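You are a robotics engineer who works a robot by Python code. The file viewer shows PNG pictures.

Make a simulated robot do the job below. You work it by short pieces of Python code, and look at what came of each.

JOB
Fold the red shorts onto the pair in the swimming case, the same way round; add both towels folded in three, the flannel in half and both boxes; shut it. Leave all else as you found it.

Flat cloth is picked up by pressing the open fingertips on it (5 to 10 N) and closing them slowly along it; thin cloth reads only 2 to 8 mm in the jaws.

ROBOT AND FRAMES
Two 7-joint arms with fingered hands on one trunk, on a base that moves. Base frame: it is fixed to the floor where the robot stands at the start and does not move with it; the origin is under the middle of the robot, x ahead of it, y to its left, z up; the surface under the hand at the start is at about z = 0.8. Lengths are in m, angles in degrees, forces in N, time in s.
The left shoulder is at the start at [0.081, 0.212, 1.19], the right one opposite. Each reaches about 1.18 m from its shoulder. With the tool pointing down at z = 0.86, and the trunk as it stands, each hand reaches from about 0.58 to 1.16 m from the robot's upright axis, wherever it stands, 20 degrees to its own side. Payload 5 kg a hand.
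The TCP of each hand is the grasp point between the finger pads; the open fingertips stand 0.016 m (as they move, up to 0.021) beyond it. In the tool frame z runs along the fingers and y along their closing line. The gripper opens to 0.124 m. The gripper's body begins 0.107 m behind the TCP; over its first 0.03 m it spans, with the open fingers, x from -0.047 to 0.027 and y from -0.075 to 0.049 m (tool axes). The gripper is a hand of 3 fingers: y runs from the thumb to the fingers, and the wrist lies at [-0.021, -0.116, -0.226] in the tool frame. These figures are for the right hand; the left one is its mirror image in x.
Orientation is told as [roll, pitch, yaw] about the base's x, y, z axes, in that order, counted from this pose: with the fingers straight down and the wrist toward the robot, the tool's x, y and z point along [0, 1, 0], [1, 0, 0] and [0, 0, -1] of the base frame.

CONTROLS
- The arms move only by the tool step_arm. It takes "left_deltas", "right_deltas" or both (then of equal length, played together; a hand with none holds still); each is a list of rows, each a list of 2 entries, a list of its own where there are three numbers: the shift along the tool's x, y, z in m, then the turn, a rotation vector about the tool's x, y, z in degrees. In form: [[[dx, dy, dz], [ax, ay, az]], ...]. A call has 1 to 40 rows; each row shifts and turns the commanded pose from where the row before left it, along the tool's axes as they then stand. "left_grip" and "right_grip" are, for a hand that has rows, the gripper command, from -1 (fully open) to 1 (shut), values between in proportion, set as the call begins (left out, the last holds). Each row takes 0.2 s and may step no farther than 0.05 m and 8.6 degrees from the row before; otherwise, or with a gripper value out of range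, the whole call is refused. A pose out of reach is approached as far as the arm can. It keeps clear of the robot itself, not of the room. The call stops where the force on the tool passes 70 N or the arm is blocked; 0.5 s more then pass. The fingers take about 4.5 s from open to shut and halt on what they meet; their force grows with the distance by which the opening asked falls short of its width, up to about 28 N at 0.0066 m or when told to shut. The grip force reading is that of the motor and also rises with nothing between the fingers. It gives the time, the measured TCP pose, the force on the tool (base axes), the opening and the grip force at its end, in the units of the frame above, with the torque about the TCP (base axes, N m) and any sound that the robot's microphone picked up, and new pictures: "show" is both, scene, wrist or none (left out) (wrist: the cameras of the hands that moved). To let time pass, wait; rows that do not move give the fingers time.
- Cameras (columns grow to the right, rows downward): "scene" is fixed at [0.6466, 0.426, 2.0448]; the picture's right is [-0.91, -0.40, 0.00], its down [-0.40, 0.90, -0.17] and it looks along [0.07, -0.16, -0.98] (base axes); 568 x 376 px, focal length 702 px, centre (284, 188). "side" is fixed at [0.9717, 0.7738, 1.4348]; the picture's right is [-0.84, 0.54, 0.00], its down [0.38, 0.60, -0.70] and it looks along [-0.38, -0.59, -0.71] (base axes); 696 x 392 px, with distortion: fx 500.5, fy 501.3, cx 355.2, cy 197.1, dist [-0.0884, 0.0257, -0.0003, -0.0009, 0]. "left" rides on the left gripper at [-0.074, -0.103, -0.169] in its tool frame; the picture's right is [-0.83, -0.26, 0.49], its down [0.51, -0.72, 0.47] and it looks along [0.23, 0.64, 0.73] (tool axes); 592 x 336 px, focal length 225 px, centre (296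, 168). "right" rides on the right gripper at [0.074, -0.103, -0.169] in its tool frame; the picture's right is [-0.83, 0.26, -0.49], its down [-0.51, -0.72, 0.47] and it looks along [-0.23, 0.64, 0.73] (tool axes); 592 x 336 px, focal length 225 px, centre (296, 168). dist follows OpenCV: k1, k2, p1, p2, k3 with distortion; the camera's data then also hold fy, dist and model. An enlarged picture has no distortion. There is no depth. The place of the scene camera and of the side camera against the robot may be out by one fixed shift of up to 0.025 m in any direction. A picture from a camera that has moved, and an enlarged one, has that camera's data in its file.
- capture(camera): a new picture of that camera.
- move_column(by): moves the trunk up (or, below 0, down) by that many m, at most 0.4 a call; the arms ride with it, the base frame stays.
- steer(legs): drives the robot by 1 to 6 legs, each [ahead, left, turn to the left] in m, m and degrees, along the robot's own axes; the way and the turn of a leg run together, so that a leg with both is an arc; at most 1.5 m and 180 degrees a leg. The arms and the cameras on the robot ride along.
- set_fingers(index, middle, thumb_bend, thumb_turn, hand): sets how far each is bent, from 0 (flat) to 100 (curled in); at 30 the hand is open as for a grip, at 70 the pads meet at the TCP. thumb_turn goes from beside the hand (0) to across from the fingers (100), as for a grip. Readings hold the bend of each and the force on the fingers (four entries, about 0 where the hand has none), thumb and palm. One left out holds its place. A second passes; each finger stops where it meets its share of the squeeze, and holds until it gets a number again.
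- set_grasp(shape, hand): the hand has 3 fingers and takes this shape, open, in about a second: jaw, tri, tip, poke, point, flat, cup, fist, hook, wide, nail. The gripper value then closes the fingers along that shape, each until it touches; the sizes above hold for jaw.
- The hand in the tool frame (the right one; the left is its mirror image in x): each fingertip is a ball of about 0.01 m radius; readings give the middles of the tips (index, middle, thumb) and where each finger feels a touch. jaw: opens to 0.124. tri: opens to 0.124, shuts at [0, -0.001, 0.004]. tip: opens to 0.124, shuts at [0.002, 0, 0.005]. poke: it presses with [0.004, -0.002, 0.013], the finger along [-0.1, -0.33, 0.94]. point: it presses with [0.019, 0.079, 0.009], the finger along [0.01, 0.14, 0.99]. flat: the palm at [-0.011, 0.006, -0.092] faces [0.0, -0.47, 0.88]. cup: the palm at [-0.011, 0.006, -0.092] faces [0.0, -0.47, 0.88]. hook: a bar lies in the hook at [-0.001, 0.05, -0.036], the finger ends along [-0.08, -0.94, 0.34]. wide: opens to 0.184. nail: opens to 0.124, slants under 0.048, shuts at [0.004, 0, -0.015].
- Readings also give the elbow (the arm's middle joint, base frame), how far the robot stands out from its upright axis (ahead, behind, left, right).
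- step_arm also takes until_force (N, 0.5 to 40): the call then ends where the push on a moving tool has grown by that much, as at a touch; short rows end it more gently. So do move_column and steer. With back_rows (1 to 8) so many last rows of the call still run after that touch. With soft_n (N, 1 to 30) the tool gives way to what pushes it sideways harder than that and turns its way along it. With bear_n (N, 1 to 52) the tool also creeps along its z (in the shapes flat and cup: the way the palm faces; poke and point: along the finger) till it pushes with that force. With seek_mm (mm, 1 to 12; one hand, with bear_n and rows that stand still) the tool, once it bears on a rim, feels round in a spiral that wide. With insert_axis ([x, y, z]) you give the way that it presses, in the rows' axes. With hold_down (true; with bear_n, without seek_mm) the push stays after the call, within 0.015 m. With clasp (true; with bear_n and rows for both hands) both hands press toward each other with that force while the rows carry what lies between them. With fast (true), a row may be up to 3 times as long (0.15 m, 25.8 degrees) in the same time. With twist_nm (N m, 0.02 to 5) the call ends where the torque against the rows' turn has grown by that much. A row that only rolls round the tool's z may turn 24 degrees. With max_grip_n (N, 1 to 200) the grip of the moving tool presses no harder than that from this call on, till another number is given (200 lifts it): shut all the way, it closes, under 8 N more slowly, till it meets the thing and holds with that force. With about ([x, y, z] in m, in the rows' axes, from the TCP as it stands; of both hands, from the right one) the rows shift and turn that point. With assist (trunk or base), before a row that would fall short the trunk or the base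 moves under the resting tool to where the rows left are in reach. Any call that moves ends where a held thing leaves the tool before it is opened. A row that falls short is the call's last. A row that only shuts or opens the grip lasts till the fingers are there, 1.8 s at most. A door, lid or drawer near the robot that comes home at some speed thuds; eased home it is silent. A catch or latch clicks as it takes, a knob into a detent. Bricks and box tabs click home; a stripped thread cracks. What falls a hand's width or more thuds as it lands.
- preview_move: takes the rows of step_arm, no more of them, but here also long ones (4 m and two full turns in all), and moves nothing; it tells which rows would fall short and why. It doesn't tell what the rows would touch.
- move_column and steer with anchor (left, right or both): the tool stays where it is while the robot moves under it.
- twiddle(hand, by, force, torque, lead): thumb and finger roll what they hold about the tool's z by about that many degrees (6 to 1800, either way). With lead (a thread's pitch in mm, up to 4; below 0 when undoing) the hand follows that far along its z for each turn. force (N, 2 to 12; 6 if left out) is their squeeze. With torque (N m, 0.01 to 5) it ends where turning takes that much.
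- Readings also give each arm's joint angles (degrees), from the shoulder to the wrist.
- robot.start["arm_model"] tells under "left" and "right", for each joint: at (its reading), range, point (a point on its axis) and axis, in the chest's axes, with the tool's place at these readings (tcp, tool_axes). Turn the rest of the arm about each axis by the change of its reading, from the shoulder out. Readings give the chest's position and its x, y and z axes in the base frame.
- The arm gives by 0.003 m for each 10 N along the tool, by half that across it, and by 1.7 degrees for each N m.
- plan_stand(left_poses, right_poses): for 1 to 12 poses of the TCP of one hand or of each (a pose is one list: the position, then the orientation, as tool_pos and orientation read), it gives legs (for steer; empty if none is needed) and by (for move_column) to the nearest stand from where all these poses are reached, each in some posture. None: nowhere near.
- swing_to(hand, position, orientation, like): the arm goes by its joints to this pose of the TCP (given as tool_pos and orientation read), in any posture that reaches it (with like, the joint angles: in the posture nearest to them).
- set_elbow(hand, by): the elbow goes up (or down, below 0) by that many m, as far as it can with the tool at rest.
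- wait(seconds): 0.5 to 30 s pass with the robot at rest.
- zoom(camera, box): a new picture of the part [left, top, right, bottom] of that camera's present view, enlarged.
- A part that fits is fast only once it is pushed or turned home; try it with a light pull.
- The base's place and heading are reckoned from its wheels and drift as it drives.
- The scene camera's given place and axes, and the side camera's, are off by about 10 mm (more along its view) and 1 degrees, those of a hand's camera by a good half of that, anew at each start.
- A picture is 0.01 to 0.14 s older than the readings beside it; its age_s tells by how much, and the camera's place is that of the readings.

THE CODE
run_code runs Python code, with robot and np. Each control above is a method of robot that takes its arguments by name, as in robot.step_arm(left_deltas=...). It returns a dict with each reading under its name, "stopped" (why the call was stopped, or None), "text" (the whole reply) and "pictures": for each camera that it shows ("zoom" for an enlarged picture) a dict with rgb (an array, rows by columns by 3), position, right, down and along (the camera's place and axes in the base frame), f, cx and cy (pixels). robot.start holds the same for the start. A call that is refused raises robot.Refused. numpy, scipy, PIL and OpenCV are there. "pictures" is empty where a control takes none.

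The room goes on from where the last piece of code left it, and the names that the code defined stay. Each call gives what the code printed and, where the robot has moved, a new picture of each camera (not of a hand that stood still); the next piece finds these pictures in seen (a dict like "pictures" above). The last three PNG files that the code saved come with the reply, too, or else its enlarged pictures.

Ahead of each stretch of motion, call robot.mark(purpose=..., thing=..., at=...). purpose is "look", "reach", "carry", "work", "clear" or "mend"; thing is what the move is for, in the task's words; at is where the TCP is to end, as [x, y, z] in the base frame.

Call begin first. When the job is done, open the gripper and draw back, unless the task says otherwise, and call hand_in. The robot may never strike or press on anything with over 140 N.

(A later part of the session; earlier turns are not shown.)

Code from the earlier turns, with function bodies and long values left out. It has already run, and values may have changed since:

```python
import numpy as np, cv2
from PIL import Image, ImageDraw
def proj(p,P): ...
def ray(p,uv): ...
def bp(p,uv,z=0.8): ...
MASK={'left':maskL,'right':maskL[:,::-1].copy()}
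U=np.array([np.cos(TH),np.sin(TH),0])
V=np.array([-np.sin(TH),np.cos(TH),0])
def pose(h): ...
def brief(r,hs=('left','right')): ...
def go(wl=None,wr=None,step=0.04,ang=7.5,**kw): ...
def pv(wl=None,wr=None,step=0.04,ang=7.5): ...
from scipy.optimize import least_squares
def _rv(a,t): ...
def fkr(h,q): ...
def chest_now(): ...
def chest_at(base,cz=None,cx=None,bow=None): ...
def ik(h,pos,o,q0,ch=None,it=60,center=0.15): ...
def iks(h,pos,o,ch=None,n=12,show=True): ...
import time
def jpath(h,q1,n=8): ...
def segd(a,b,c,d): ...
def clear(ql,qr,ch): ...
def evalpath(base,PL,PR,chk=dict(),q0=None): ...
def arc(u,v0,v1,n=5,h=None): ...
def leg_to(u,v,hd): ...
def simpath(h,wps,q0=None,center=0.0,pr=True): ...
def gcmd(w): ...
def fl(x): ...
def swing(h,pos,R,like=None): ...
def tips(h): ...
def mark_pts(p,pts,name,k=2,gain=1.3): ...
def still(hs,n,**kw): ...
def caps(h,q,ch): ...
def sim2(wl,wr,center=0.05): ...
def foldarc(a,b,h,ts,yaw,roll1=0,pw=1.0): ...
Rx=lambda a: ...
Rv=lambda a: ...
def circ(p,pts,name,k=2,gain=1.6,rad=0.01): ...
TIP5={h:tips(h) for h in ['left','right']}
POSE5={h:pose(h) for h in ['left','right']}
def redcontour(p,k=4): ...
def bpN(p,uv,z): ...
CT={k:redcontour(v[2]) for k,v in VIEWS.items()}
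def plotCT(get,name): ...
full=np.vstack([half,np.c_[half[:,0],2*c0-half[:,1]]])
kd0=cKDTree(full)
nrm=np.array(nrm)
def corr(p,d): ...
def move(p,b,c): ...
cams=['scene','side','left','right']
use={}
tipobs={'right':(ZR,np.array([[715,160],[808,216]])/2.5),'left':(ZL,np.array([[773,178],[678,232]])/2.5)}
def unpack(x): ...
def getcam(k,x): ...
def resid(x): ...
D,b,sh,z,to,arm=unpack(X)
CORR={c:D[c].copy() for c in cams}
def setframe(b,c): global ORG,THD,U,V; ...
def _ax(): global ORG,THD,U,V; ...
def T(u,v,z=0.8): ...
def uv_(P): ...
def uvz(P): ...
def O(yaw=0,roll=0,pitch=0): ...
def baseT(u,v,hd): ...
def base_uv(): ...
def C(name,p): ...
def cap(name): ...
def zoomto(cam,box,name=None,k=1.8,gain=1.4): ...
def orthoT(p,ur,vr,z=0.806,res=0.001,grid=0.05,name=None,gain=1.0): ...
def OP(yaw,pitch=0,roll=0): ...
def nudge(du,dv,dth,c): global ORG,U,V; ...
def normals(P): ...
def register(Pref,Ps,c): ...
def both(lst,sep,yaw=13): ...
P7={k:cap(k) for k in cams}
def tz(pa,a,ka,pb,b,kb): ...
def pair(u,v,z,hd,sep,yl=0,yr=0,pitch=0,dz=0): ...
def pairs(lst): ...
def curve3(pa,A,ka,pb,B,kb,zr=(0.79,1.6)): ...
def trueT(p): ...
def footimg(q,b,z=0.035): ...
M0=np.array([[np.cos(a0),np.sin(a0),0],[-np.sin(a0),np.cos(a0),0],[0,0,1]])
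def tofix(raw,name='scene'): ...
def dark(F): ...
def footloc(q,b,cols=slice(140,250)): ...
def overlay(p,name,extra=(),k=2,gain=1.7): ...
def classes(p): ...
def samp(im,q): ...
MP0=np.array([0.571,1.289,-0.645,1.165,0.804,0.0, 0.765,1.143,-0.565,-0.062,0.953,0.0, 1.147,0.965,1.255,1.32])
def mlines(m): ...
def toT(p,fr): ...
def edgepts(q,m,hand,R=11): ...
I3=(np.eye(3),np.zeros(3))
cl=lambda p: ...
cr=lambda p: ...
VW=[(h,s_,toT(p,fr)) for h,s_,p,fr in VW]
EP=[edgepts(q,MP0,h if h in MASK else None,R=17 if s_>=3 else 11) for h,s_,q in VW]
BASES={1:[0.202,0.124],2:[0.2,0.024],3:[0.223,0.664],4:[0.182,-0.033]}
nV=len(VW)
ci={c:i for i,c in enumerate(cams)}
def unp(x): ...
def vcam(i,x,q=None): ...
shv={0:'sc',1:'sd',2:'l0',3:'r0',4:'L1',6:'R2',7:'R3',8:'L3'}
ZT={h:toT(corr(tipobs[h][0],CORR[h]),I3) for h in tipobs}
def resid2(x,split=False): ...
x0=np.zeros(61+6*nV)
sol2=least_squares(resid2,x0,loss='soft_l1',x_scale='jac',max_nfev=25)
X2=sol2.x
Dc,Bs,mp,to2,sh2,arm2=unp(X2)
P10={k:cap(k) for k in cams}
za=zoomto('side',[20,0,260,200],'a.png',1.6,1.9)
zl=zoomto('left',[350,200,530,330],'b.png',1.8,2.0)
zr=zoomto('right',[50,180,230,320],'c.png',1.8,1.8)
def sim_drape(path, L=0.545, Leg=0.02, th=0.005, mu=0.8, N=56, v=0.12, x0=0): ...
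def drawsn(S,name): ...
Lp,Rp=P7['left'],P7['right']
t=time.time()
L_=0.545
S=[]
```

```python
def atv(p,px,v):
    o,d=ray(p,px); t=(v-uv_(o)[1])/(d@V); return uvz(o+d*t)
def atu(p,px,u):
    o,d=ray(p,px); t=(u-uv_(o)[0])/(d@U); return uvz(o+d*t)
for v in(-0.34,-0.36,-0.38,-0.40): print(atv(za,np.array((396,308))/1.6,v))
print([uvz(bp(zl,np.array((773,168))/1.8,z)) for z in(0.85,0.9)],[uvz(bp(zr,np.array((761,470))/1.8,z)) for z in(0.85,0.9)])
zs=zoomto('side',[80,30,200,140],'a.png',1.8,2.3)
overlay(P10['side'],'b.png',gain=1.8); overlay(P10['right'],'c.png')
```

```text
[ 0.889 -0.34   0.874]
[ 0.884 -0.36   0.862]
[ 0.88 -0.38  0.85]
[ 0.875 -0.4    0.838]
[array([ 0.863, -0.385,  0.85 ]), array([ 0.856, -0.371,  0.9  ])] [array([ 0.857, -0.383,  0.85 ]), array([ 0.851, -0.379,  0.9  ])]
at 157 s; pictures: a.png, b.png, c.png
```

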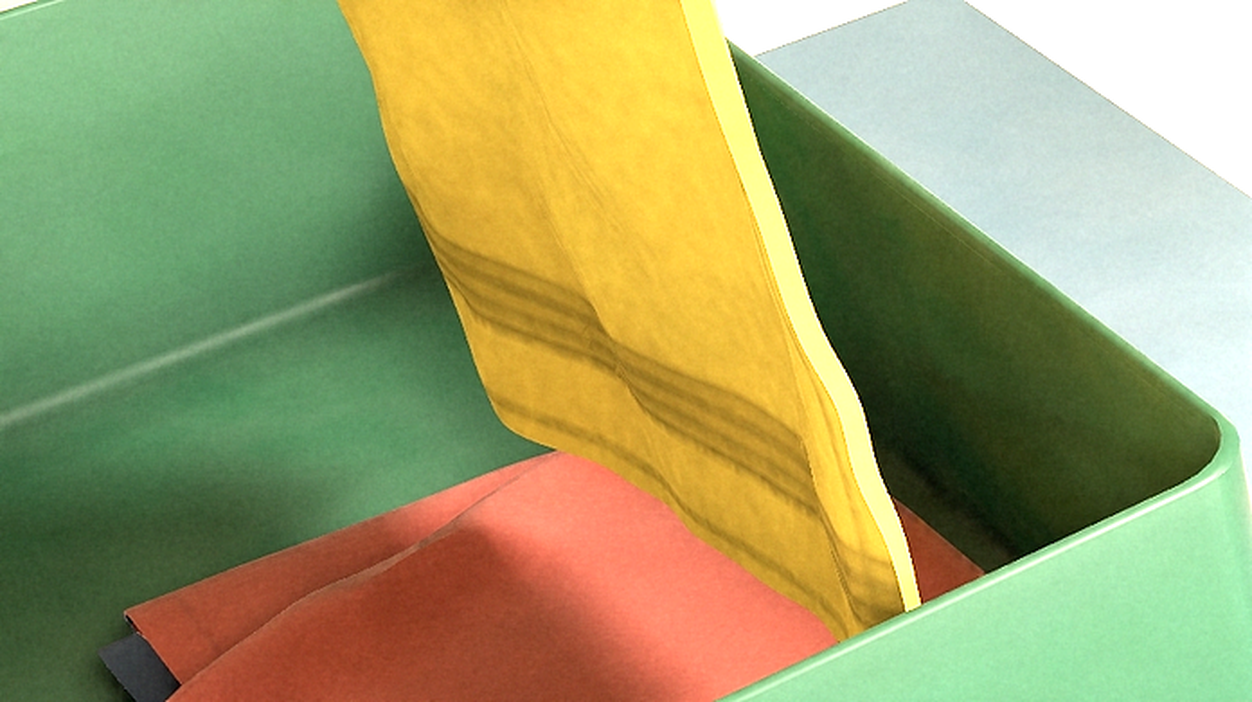

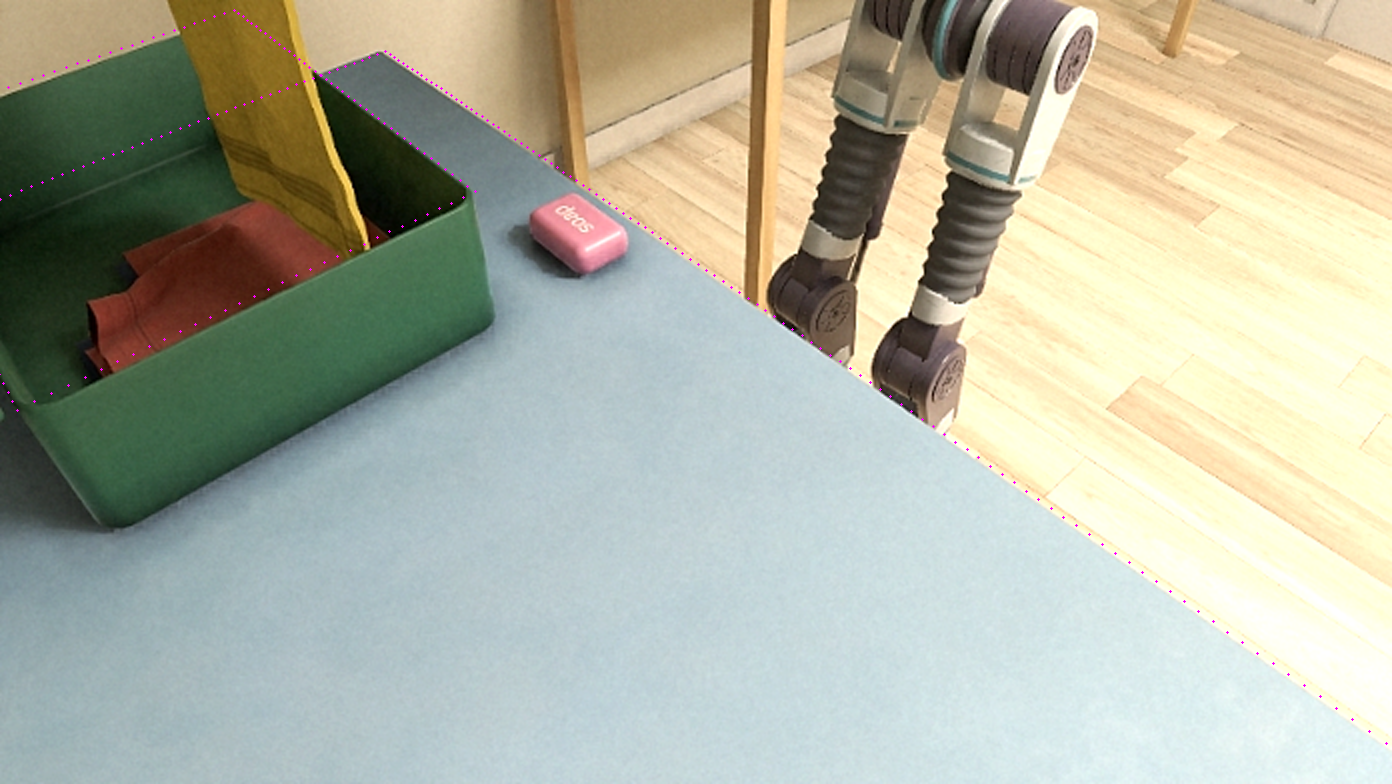

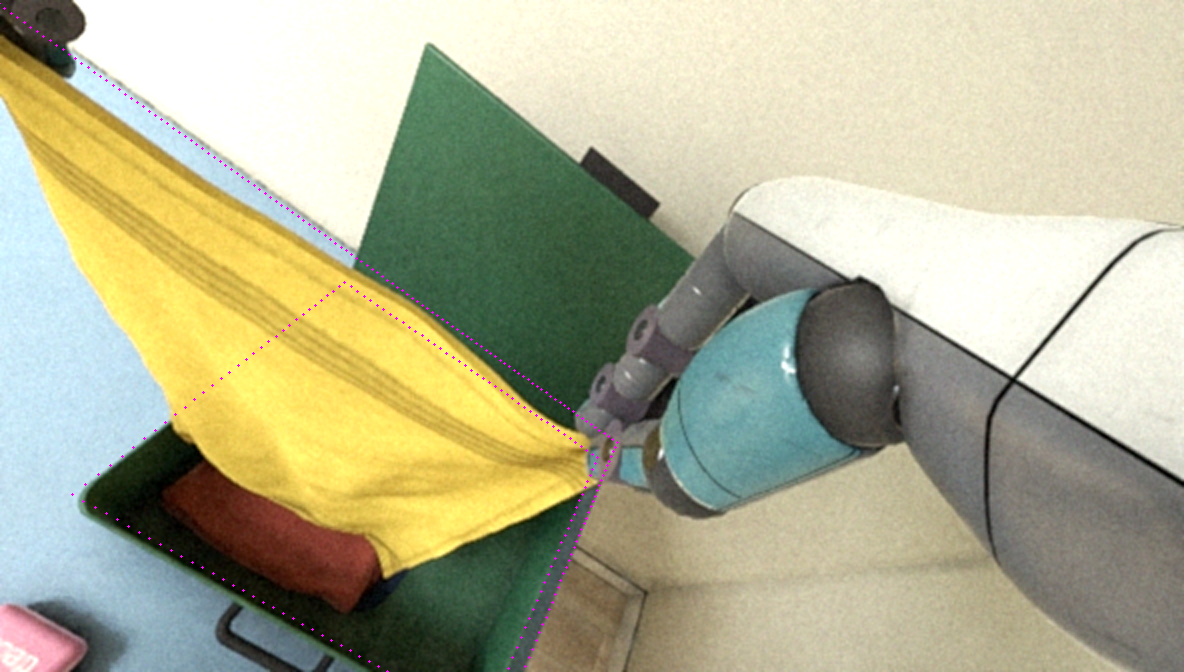

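```python
import inspect
def sim_drape(path,L=0.548,Leg=0.02,th=0.005,mu=0.8,N=56,v=0.1,damp=3):
    ds=L/(N-1); X=np.c_[np.full(N,path[0][0]),path[0][1]-np.arange(N)*ds]; Vv=np.zeros_like(X); g=9.81; dt=3e-4; B=Leg**3*g; snaps=[]
    I,J=np.triu_indices(N,4)
    for a,b_ in zip(path[:-1],path[1:]):
        a=np.array(a);b_=np.array(b_); n=int(np.linalg.norm(b_-a)/v/dt)+1
        for k in range(n):
            d2=X[2:]-2*X[1:-1]+X[:-2]; F=np.zeros_like(X); F[2:]-=d2;F[:-2]-=d2;F[1:-1]+=2*d2
            Vv+=dt*(F*B/ds**4+[0,-g]-damp*Vv); P=X+dt*Vv; P[0]=a+(b_-a)*(k+1)/n
            for it in range(2):
                for o in(0,1):
                    e=P[o+1::2]-P[o:-1:2][:len(P[o+1::2])]; l=np.hypot(*e.T); c=e*((l-ds)/l/2)[:,None]; P[o+1::2]-=c; P[o:-1:2][:len(c)]+=c
                P[0]=a+(b_-a)*(k+1)/n
            if k%40==0: near=np.hypot(*(P[I]-P[J]).T)<0.02; ii,jj=I[near],J[near]
            fl_=np.zeros(N)
            if len(ii): ok=(abs(P[ii,0]-P[jj,0])<ds*0.6)&(P[ii,1]>P[jj,1]-1e-3)&(abs(ii-jj)>5); np.maximum.at(fl_,ii[ok],np.minimum(P[jj[ok],1],0.02)+th)
            pen=np.clip(fl_-P[:,1],0,2e-4); P[:,1]+=pen; dx=P[:,0]-X[:,0]; P[:,0]-=np.sign(dx)*np.minimum(abs(dx),mu*pen)
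            Vv=(P-X)/dt; X=P
        snaps.append(X.copy())
    return snaps
def summ(X): n=len(X); return np.round([X[-1,0],X[n//2:,0].max(),X[:n//2+3,0].min(),X[0,0]],3)
L_=0.548; S=[]
path=[(-0.01,L_+0.005),(0.0,L_-0.004),(0.05,L_-0.025),(0.165,L_-0.135),(0.165,L_-0.175),(0.12,L_-0.235),(-0.01,L_-0.345),(-0.01,L_-0.375),(0.03,0.125),(0.115,0.065),(0.165,0.03)]
for Leg in (0.015,0.021,0.028):
    S.append(sim_drape(path,Leg=Leg)); print(Leg,summ(S[-1][-1]))
drawsn(S,'a.png')
```

```text
0.015 [-0.007  0.202  0.021  0.165]
0.021 [-0.005  0.19   0.014  0.165]
0.028 [-0.017  0.176  0.009  0.165]
at 157 s; pictures: a.png
```

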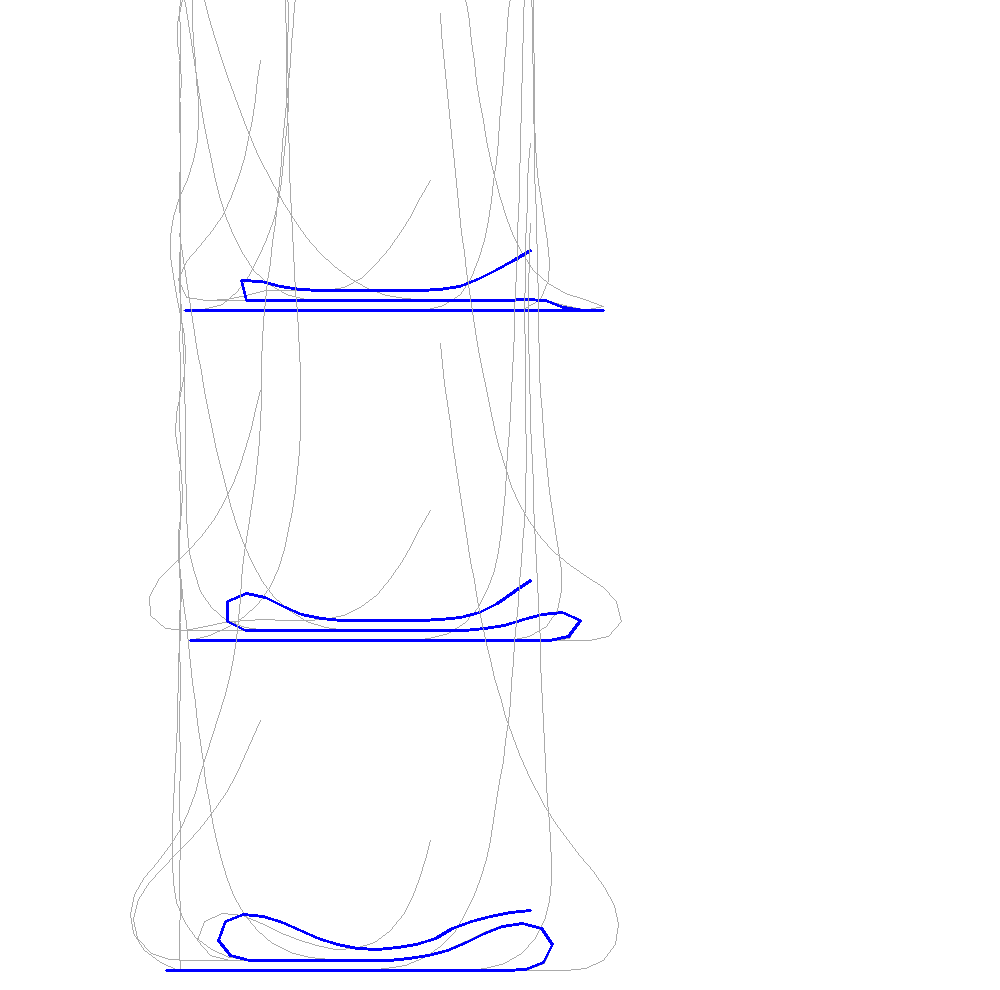

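```python
def zig(pts,u0,vc,zs,sep,dz=0,yaw=6):
    return pairs([(u0+x,vc,zs+h,0,sep,-yaw,yaw,pt,dz) for x,h,pt in pts])
L_=0.548
ZA=[(-0.008,L_+0.008,0),(0.002,L_-0.006,0),(0.055,L_-0.025,0),(0.158,L_-0.128,0)]
ZB=[(0.158,L_-0.165,0),(0.115,L_-0.225,0),(-0.012,L_-0.335,0)]
ZC=[(-0.012,L_-0.37,5),(0.03,0.13,12),(0.115,0.068,24),(0.16,0.04,30)]
wl,wr=zig(ZA+ZB+ZC,0.848,-0.256,0.857,0.283,-0.004); sim2(wl,wr,center=0.0); pv(wl,wr)
robot.mark(purpose='work',thing='towel (yellow)',at=fl(wl[-1][0]))
wl,wr=zig(ZA,0.848,-0.256,0.857,0.283,-0.004)
r=go(wl,wr,step=[0.008,0.005,0.008,0.011])
za=zoomto('side',[20,0,260,200],'a.png',1.6,1.9)
```

```text
L [ 106.   19.  -66.   99.   65. -102.   65.] e0.000 m13 [0.65 0.31] 1.44 | R [  86.   58.  -36.  104.   71. -102.   28.] e0.000 m13 [ 0.48 -0.64] 1.34 clr 0.107
L [ 105.   19.  -67.   99.   64. -101.   65.] e0.000 m14 [0.65 0.31] 1.44 | R [  85.   58.  -37.  104.   70. -100.   28.] e0.000 m15 [ 0.48 -0.63] 1.33 clr 0.107
L [104.  18. -68.  92.  62. -96.  60.] e0.000 m19 [0.65 0.3 ] 1.43 | R [ 85.  54. -39.  97.  66. -97.  25.] e0.000 m18 [ 0.5  -0.61] 1.33 clr 0.107
L [ 98.  15. -73.  78.  56. -84.  53.] e0.000 m31 [0.66 0.28] 1.38 | R [ 81.  48. -43.  84.  60. -86.  18.] e0.000 m29 [ 0.54 -0.58] 1.29 clr 0.107
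L [ 96.  15. -74.  79.  54. -83.  54.] e0.000 m32 [0.66 0.28] 1.36 | R [ 78.  49. -44.  85.  59. -83.  19.] e0.000 m32 [ 0.53 -0.58] 1.27 clr 0.107
L [ 92.  18. -76.  89.  50. -83.  60.] e0.000 m32 [0.65 0.31] 1.32 | R [ 70.  54. -43.  94.  59. -79.  24.] e0.000 m36 [ 0.48 -0.61] 1.25 clr 0.107
L [ 83.  24. -82. 108.  41. -86.  75.] e0.000 m29 [0.62 0.35] 1.25 | R [ 52.  69. -42. 114.  56. -67.  36.] e0.000 m30 [ 0.36 -0.68] 1.24 clr 0.107
L [ 81.  23. -82. 105.  44. -85.  73.] e0.000 m30 [0.62 0.34] 1.24 | R [ 52.  66. -44. 111.  57. -69.  34.] e0.000 m33 [ 0.37 -0.67] 1.23 clr 0.107
L [ 80.  20. -82.  92.  50. -80.  65.] e0.000 m35 [0.62 0.32] 1.22 | R [ 55.  58. -47.  98.  59. -73.  27.] e0.000 m42 [ 0.42 -0.63] 1.2 clr 0.107
L [ 79.  10. -80.  61.  62. -75.  46.] e0.000 m33 [0.64 0.23] 1.22 | R [ 64.  43. -52.  69.  62. -79.  13.] e0.000 m36 [ 0.52 -0.54] 1.18 clr 0.107
L [ 80.  -2. -78.  34.  69. -74.  30.] e0.000 m21 [0.65 0.14] 1.22 | R [ 71.  32. -54.  47.  62. -80.   4.] e0.000 m35 [ 0.58 -0.47] 1.19 clr 0.107
25 rows: every row is in reach
left fingertips at the last pose, as now bent (base frame): [[1.004, 0.045, 0.887], [0.998, 0.067, 0.891], [0.989, 0.052, 0.896]]
right fingertips at the last pose, as now bent (base frame): [[1.048, -0.214, 0.896], [1.053, -0.238, 0.897], [1.041, -0.228, 0.903]]
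t 163.7 stopped: None
  left [1.0007, 0.0544, 1.2722] uv [ 1.005 -0.115] [0.0, 0.1, 3.5] F [-0.1, 0.0, -0.6] w 0.0 g 28.0 elb [0.5948, 0.38, 1.373] q [98.0, 14.5, -72.2, 78.2, 55.4, -84.6, 52.3]
  right [1.0489, -0.225, 1.281] uv [ 1.006 -0.398] [-0.1, -0.3, 15.7] F [-0.1, -0.2, 0.0] w 0.0 g 28.2 elb [0.6149, -0.4829, 1.2889] q [80.7, 48.2, -43.0, 84.4, 59.4, -85.6, 18.4]
  base [0.1765, -0.0039, 10.5] chest [0.1684, -0.0069, 1.374]
   ["left joints allow a turn about the tool's z of: [110.0, -100.0]", "right joints allow a turn about the tool's z of: [140.0, -100.0]"]
at 164 s; pictures: scene, right, left, side, a.png
```

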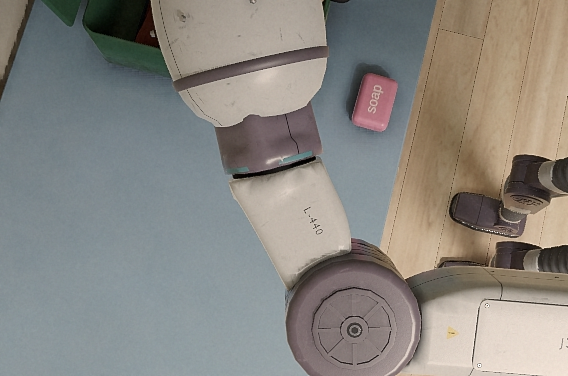

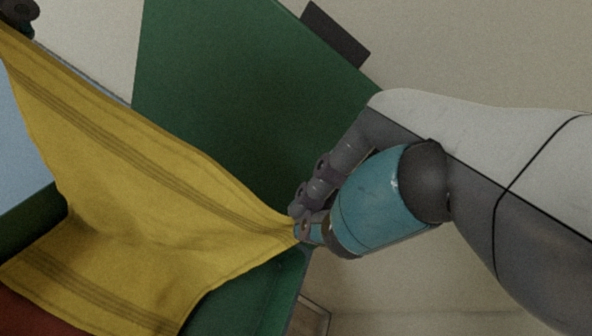

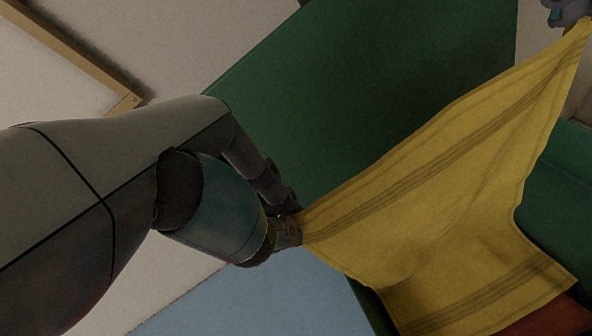

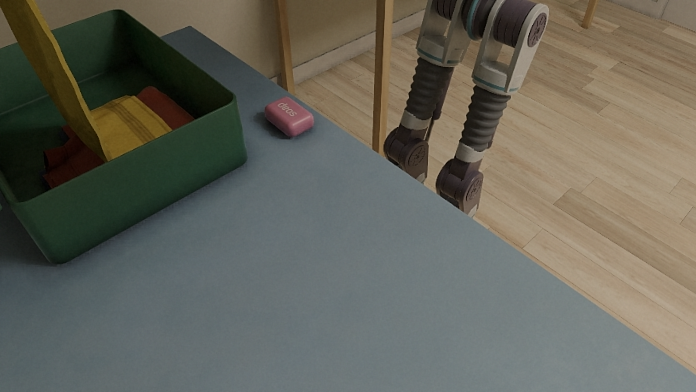

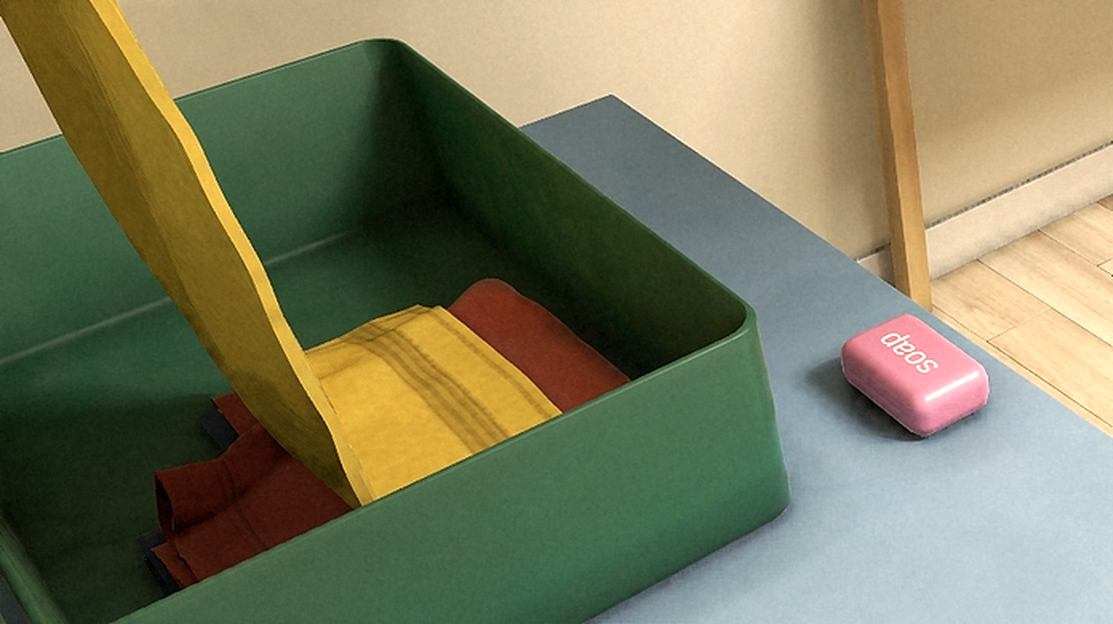

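```python
P11={k:cap(k) for k in cams}
print('BR corner',tz(P11['left'],(578,280),1,za,(415,305),1.6))
print('BL corner',[uvz(bp(P11['right'],(0,279),z)) for z in (0.85,0.86)])
print('hem',[uvz(bp(za,np.array(p)/1.6,0.86)) for p in [(442,307),(500,356),(560,412)]],[uvz(bp(P11['left'],p,0.858)) for p in [(578,280),(540,310),(500,334)]],[uvz(bp(P11['right'],p,0.858)) for p in [(2,281),(60,315),(100,334)]])
orthoT(P11['left'],(0.75,1.15),(-0.6,0.0),z=0.858,res=0.0007,name='b.png',gain=1.8);
orthoT(P11['right'],(0.75,1.15),(-0.6,0.0),z=0.858,res=0.0007,name='c.png',gain=1.6);
```

```text
BR corner (array([ 0.863, -0.394,  0.839]), [0.0013, 0.0013])
BL corner [array([ 0.855, -0.104,  0.85 ]), array([ 0.856, -0.108,  0.86 ])]
hem [array([ 0.86 , -0.344,  0.86 ]), array([ 0.857, -0.266,  0.86 ]), array([ 0.856, -0.187,  0.86 ])] [array([ 0.863, -0.386,  0.858]), array([ 0.852, -0.31 ,  0.858]), array([ 0.848, -0.235,  0.858])] [array([ 0.855, -0.112,  0.858]), array([ 0.849, -0.215,  0.858]), array([ 0.85 , -0.286,  0.858])]
at 165 s; pictures: b.png, c.png
```

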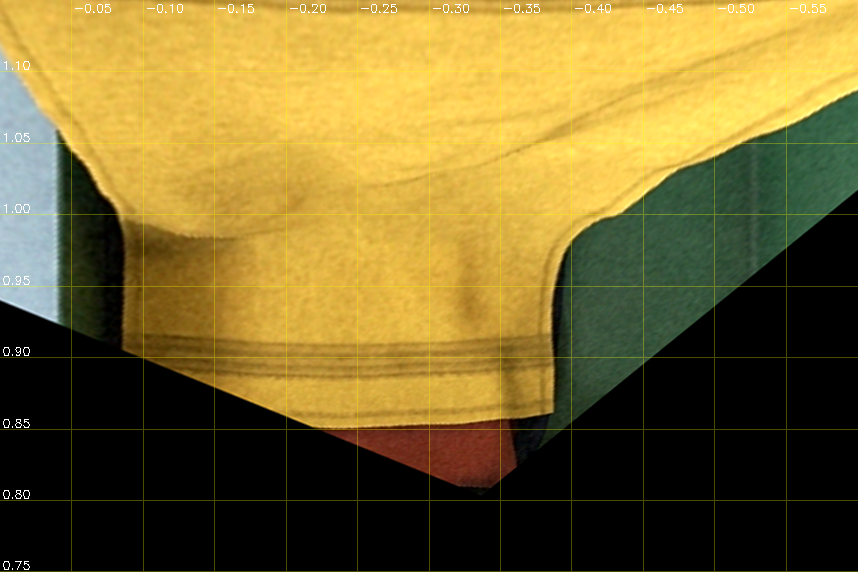

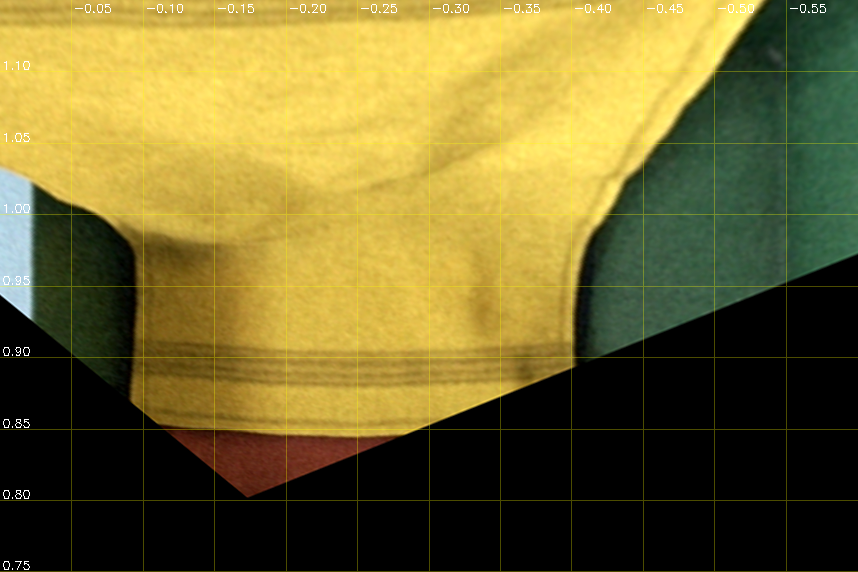

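```python
wl,wr=zig(ZB,0.851,-0.252,0.857,0.283,-0.004)
r=go(wl,wr,step=0.011)
P12={k:cap(k) for k in cams}
za=zoomto('side',[20,0,260,200],'a.png',1.6,1.9)
orthoT(P12['side'],(0.75,1.15),(-0.6,0.0),z=0.868,res=0.0007,name='b.png',gain=1.9);
```

```text
t 171.4 stopped: None
  left [0.8362, 0.0307, 1.0649] uv [ 0.839 -0.11 ] [0.1, 0.1, 3.5] F [-0.1, -0.3, -0.7] w 0.0 g 27.8 elb [0.5431, 0.4492, 1.251] q [83.0, 24.3, -81.3, 108.1, 41.0, -86.0, 73.8]
  right [0.883, -0.2485, 1.0727] uv [ 0.838 -0.393] [0.2, 0.2, 15.9] F [0.3, 0.0, -0.5] w 0.0 g 27.8 elb [0.4641, -0.6069, 1.2389] q [51.3, 67.8, -41.7, 114.0, 55.7, -68.0, 35.4]
  base [0.1765, -0.0039, 10.5] chest [0.1692, -0.0067, 1.3741]
   ["left joints allow a turn about the tool's z of: [230.0, -100.0]", "right joints allow a turn about the tool's z of: [130.0, -200.0]"]
at 172 s; pictures: scene, right, left, side, a.png, b.png
```

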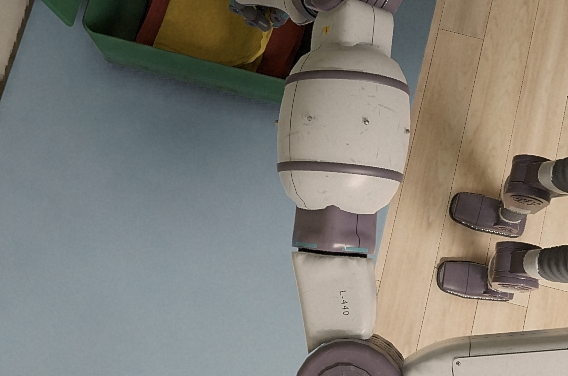

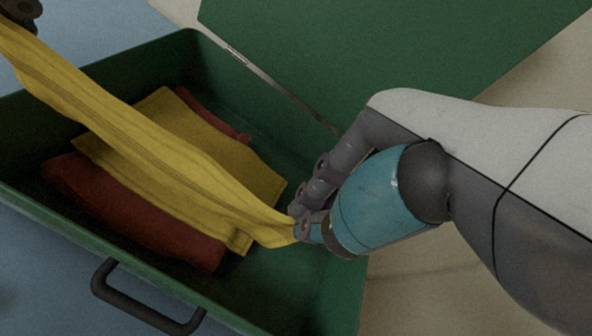

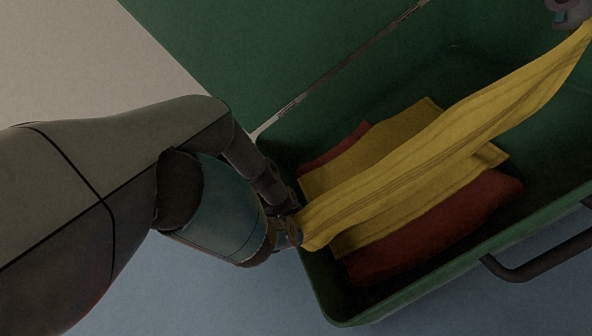

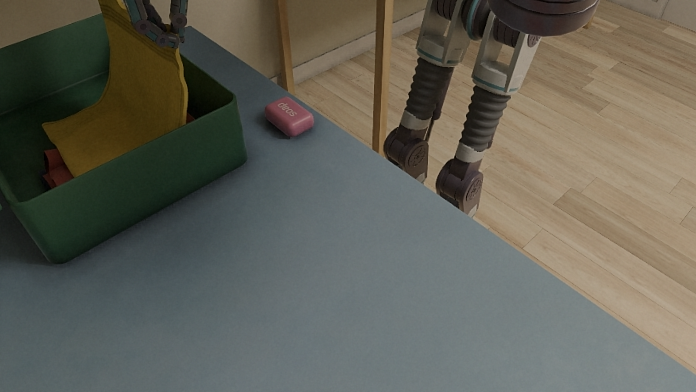

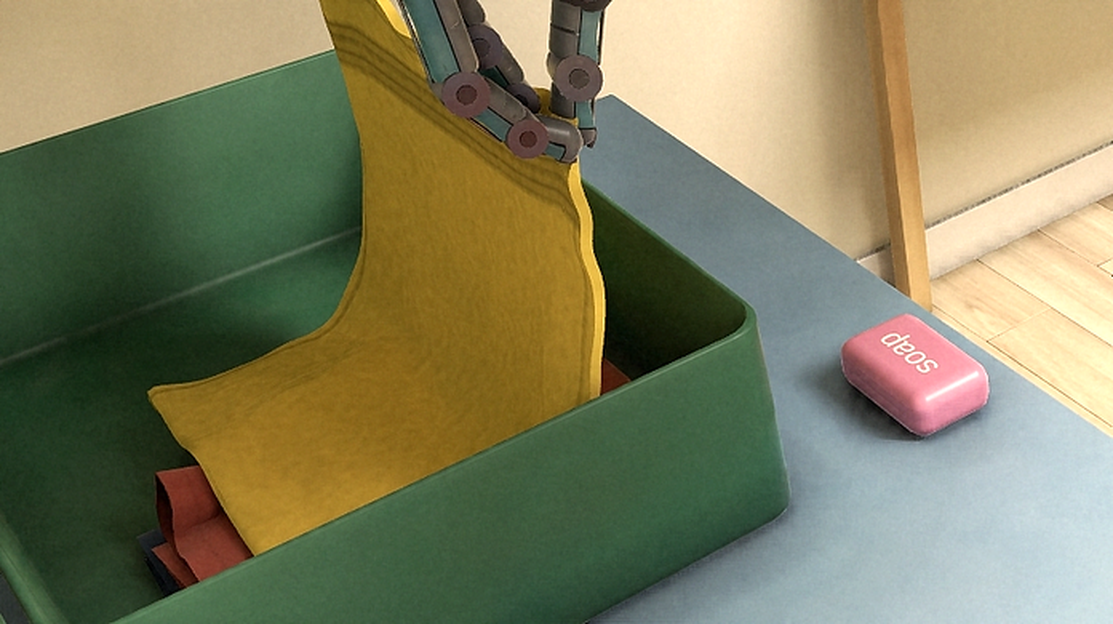

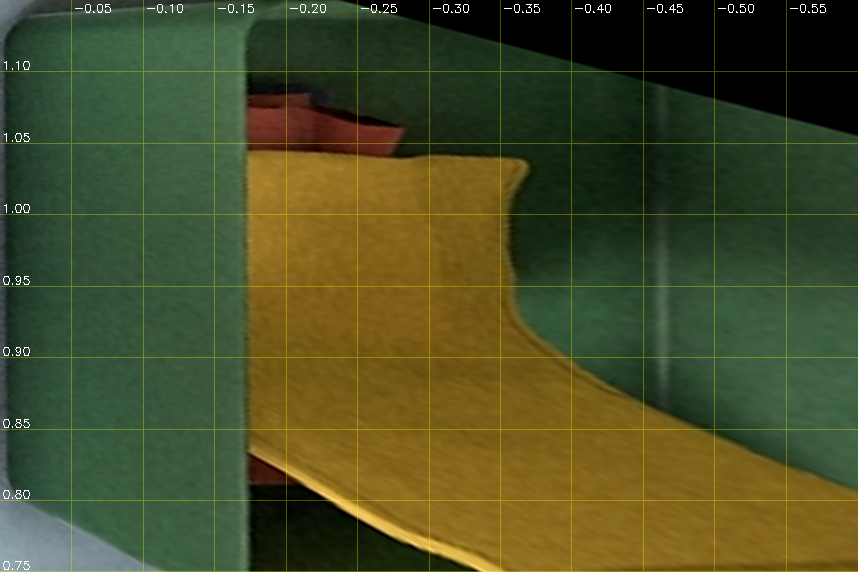

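```python
ZC=[(-0.014,L_-0.372,5),(0.03,0.13,12),(0.115,0.072,24),(0.155,0.047,30)]
wl,wr=zig(ZC,0.851,-0.255,0.857,0.283,-0.002)
r=go(wl,wr,step=0.011)
P12={k:cap(k) for k in cams}
za=zoomto('side',[20,40,240,220],'a.png',1.6,1.9)
orthoT(P12['left'],(0.75,1.15),(-0.6,0.0),z=0.875,res=0.0007,name='b.png',gain=1.9);
orthoT(P12['right'],(0.75,1.15),(-0.6,0.0),z=0.875,res=0.0007,name='c.png',gain=1.6);
```

```text
t 178.4 stopped: None
  left [1.0012, 0.0548, 0.9022] uv [ 1.006 -0.114] [-4.0, 29.7, 2.8] F [-0.6, -0.1, -0.2] w 0.0 g 27.6 elb [0.6019, 0.2529, 1.2219] q [80.1, -0.5, -76.3, 37.2, 66.8, -74.9, 31.0]
  right [1.0491, -0.2251, 0.9055] uv [ 1.006 -0.398] [3.5, 29.6, 16.3] F [0.2, -0.1, -0.3] w 0.0 g 28.2 elb [0.642, -0.373, 1.1888] q [70.4, 33.2, -53.4, 48.9, 61.9, -80.7, 4.8]
  base [0.1765, -0.0039, 10.5] chest [0.1695, -0.0067, 1.3739]
   ["left joints allow a turn about the tool's z of: [40.0, -30.0]", "right joints allow a turn about the tool's z of: [80.0, -30.0]"]
at 178 s; pictures: scene, right, left, side, a.png, b.png, c.png
```

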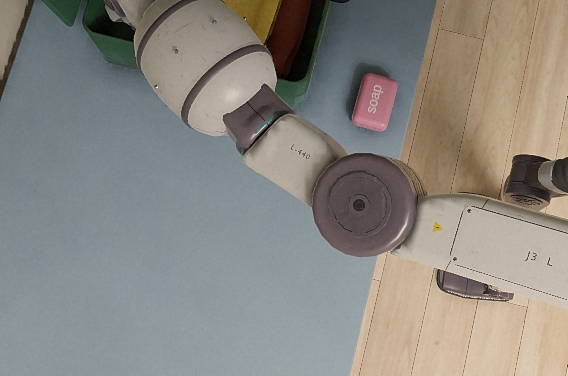

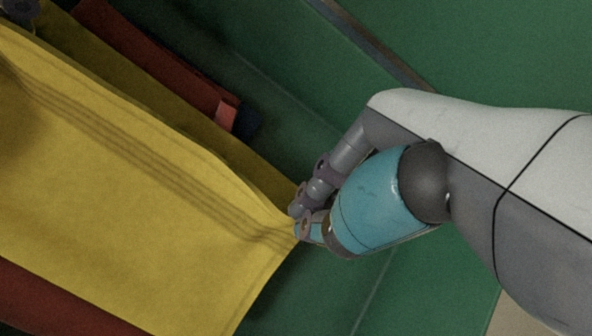

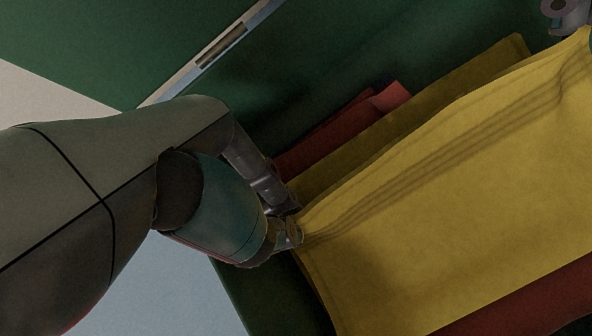

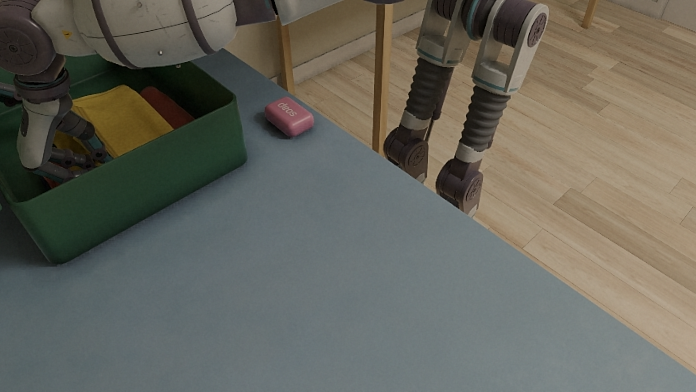

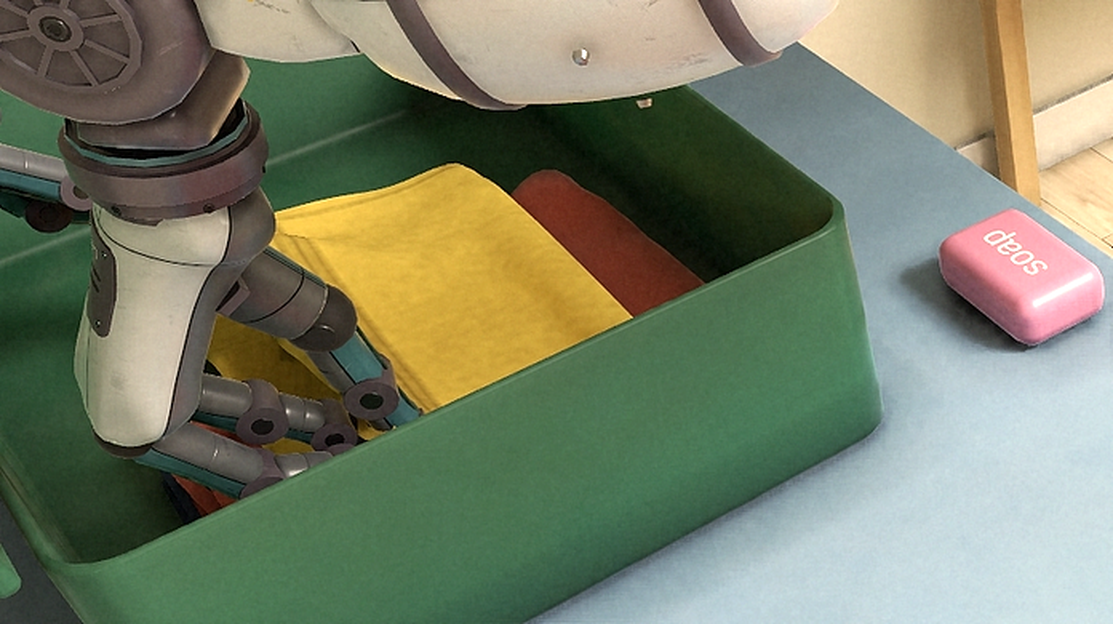

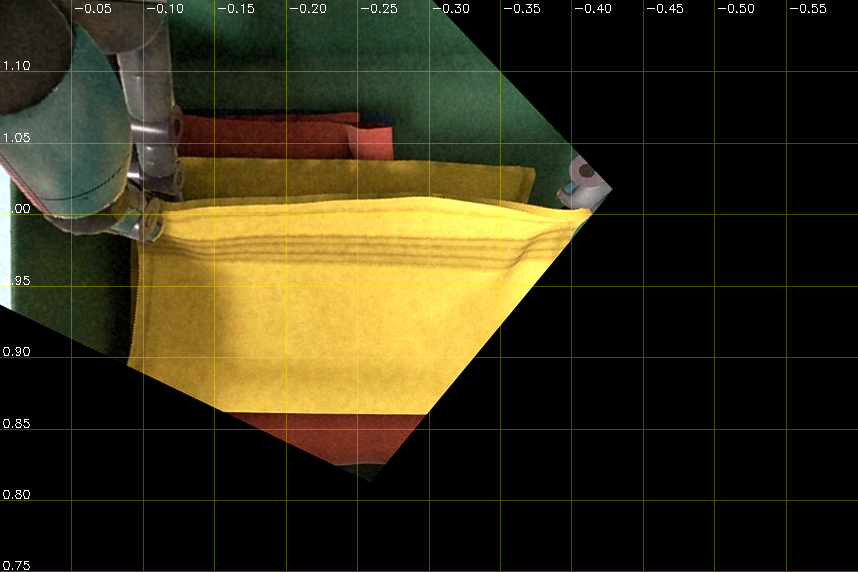

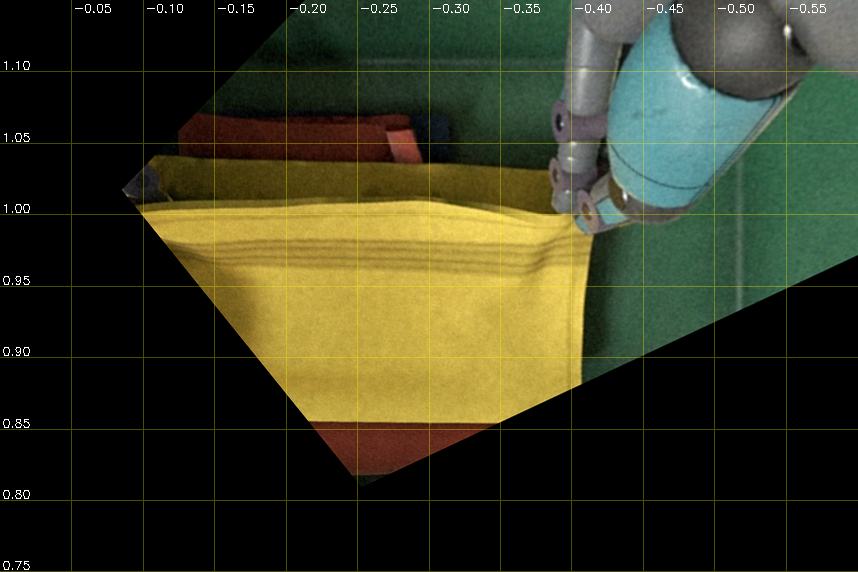

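```python
wl,wr=zig([(0.17,0.042,32)],0.851,-0.2535,0.857,0.284,0.0)
r=go(wl,wr,step=0.005)
robot.mark(purpose='clear',thing='towel (yellow)',at=fl(T(0.9,-0.05,1.08)))
wl,wr=zig([(0.172,0.048,32)],0.851,-0.2535,0.857,0.284,0.0)
r=go(wl,wr,step=0.001,left_grip=gcmd(0.03),right_grip=gcmd(0.03))
wl,wr=zig([(0.178,0.085,28),(0.14,0.15,15)],0.851,-0.2535,0.857,0.284,0.0)
r=go(wl,wr,step=0.02)
za=zoomto('side',[20,40,240,220],'a.png',1.6,1.9)
```

```text
t 179.9 stopped: None
  left [1.0149, 0.0604, 0.8999] uv [ 1.02  -0.111] [-3.3, 31.5, 3.2] F [-0.5, -0.1, 0.2] w 0.0 g 28.3 elb [0.61, 0.1989, 1.2431] q [82.6, -7.0, -79.9, 22.1, 73.1, -73.2, 23.3]
  right [1.0627, -0.2192, 0.9] uv [ 1.02  -0.395] [3.9, 31.9, 17.0] F [0.1, 0.0, -0.3] w 0.0 g 27.7 elb [0.6611, -0.3321, 1.202] q [73.5, 28.3, -54.1, 38.3, 61.9, -80.7, -0.3]
  base [0.1765, -0.0039, 10.5] chest [0.1685, -0.0064, 1.3742]
   ["left joints allow a turn about the tool's z of: [10.0, -10.0]", "right joints allow a turn about the tool's z of: [70.0, -20.0]"]
t 182.3 stopped: None
  left [1.0175, 0.0599, 0.9046] uv [ 1.023 -0.112] [-3.8, 32.4, 2.5] F [-0.5, -0.2, 0.3] w 0.0327 g 0.1 elb [0.612, 0.169, 1.253] q [83.5, -10.7, -78.7, 14.1, 74.2, -73.3, 18.4]
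  right [1.0655, -0.2193, 0.9052] uv [ 1.023 -0.395] [3.8, 32.0, 17.0] F [0.2, -0.1, 0.1] w 0.0304 g 0.1 elb [0.6631, -0.3302, 1.2059] q [74.0, 28.0, -54.1, 37.7, 61.7, -81.1, -0.5]
  base [0.1765, -0.004, 10.5] chest [0.1687, -0.0067, 1.3742]
   ["left joints allow a turn about the tool's z of: [10.0, -10.0]", "right joints allow a turn about the tool's z of: [70.0, -20.0]"]
t 184.7 stopped: None
  left [0.985, 0.0554, 1.0068] uv [ 0.99  -0.111] [-2.0, 14.6, 3.3] F [-0.6, -0.3, 0.1] w 0.0323 g 0.1 elb [0.5889, 0.3661, 1.2711] q [86.3, 13.2, -83.6, 69.3, 61.2, -72.9, 51.3]
  right [1.0334, -0.2243, 1.0063] uv [ 0.991 -0.395] [1.4, 15.1, 15.9] F [0.1, -0.1, -0.2] w 0.0304 g 0.1 elb [0.5979, -0.4649, 1.2019] q [67.1, 45.2, -50.2, 75.4, 59.8, -77.4, 16.2]
  base [0.1765, -0.0039, 10.5] chest [0.1691, -0.0065, 1.3742]
   ["left joints allow a turn about the tool's z of: [90.0, -80.0]", "right joints allow a turn about the tool's z of: [130.0, -80.0]"]
at 185 s; pictures: scene, right, left, side, a.png
```

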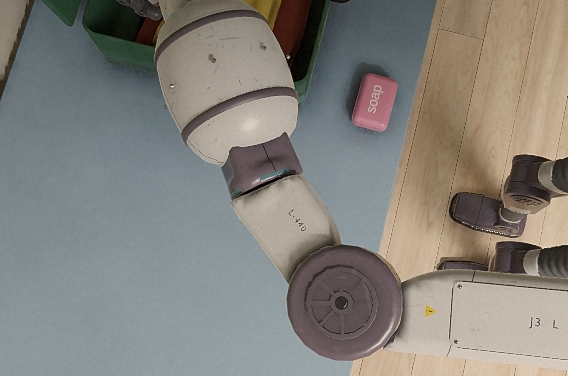

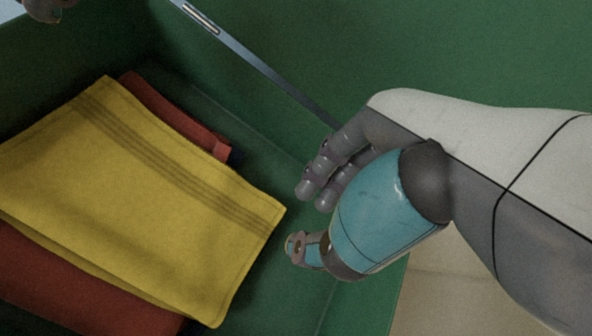

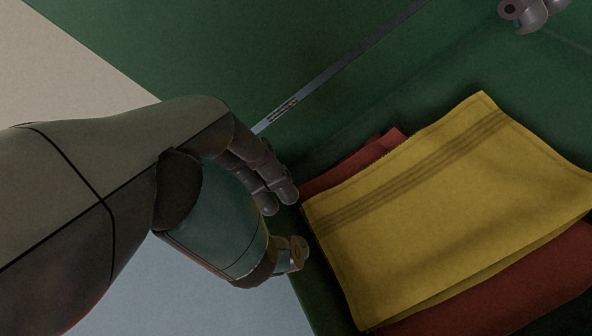

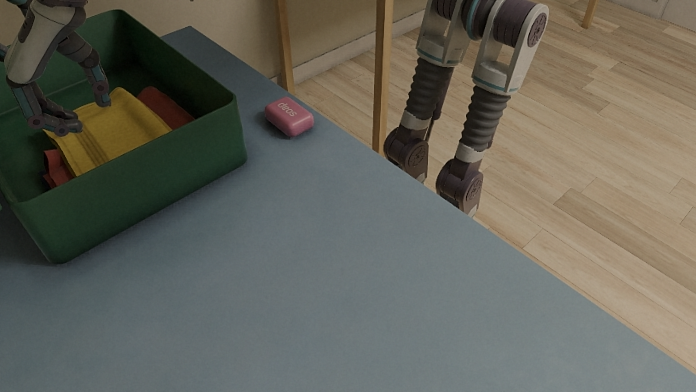

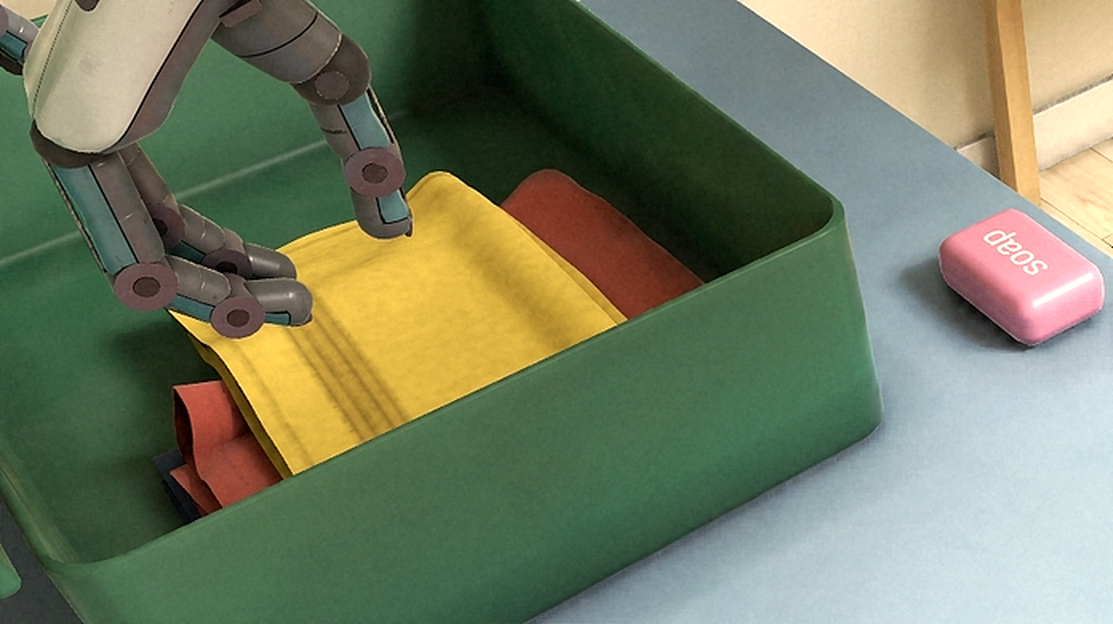

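```python
P13={k:cap(k) for k in cams}
l,r_=P13['left'],P13['right']
print('top hem R',tz(l,(482,90),1,r_,(286,209),1),'top hem L',tz(l,(301,205),1,r_,(107,75),1))
print('fold R',tz(za,(440,174),1.6,r_,(216,328),1))
print('hem R side',tz(za,(168,310),1.6,r_,(286,209),1))
orthoT(l,(0.75,1.15),(-0.6,0.0),z=0.872,res=0.0007,name='b.png',gain=1.9);
orthoT(r_,(0.75,1.15),(-0.6,0.0),z=0.872,res=0.0007,name='c.png',gain=1.6);
```

```text
top hem R (array([ 1.043, -0.417,  0.832]), [0.0015, 0.0015]) top hem L (array([ 1.049, -0.093,  0.856]), [0.0003, 0.0003])
fold R (array([ 0.863, -0.41 ,  0.852]), [0.0049, 0.0049])
hem R side (array([ 1.039, -0.416,  0.831]), [0.0019, 0.0019])
at 185 s; pictures: b.png, c.png
```

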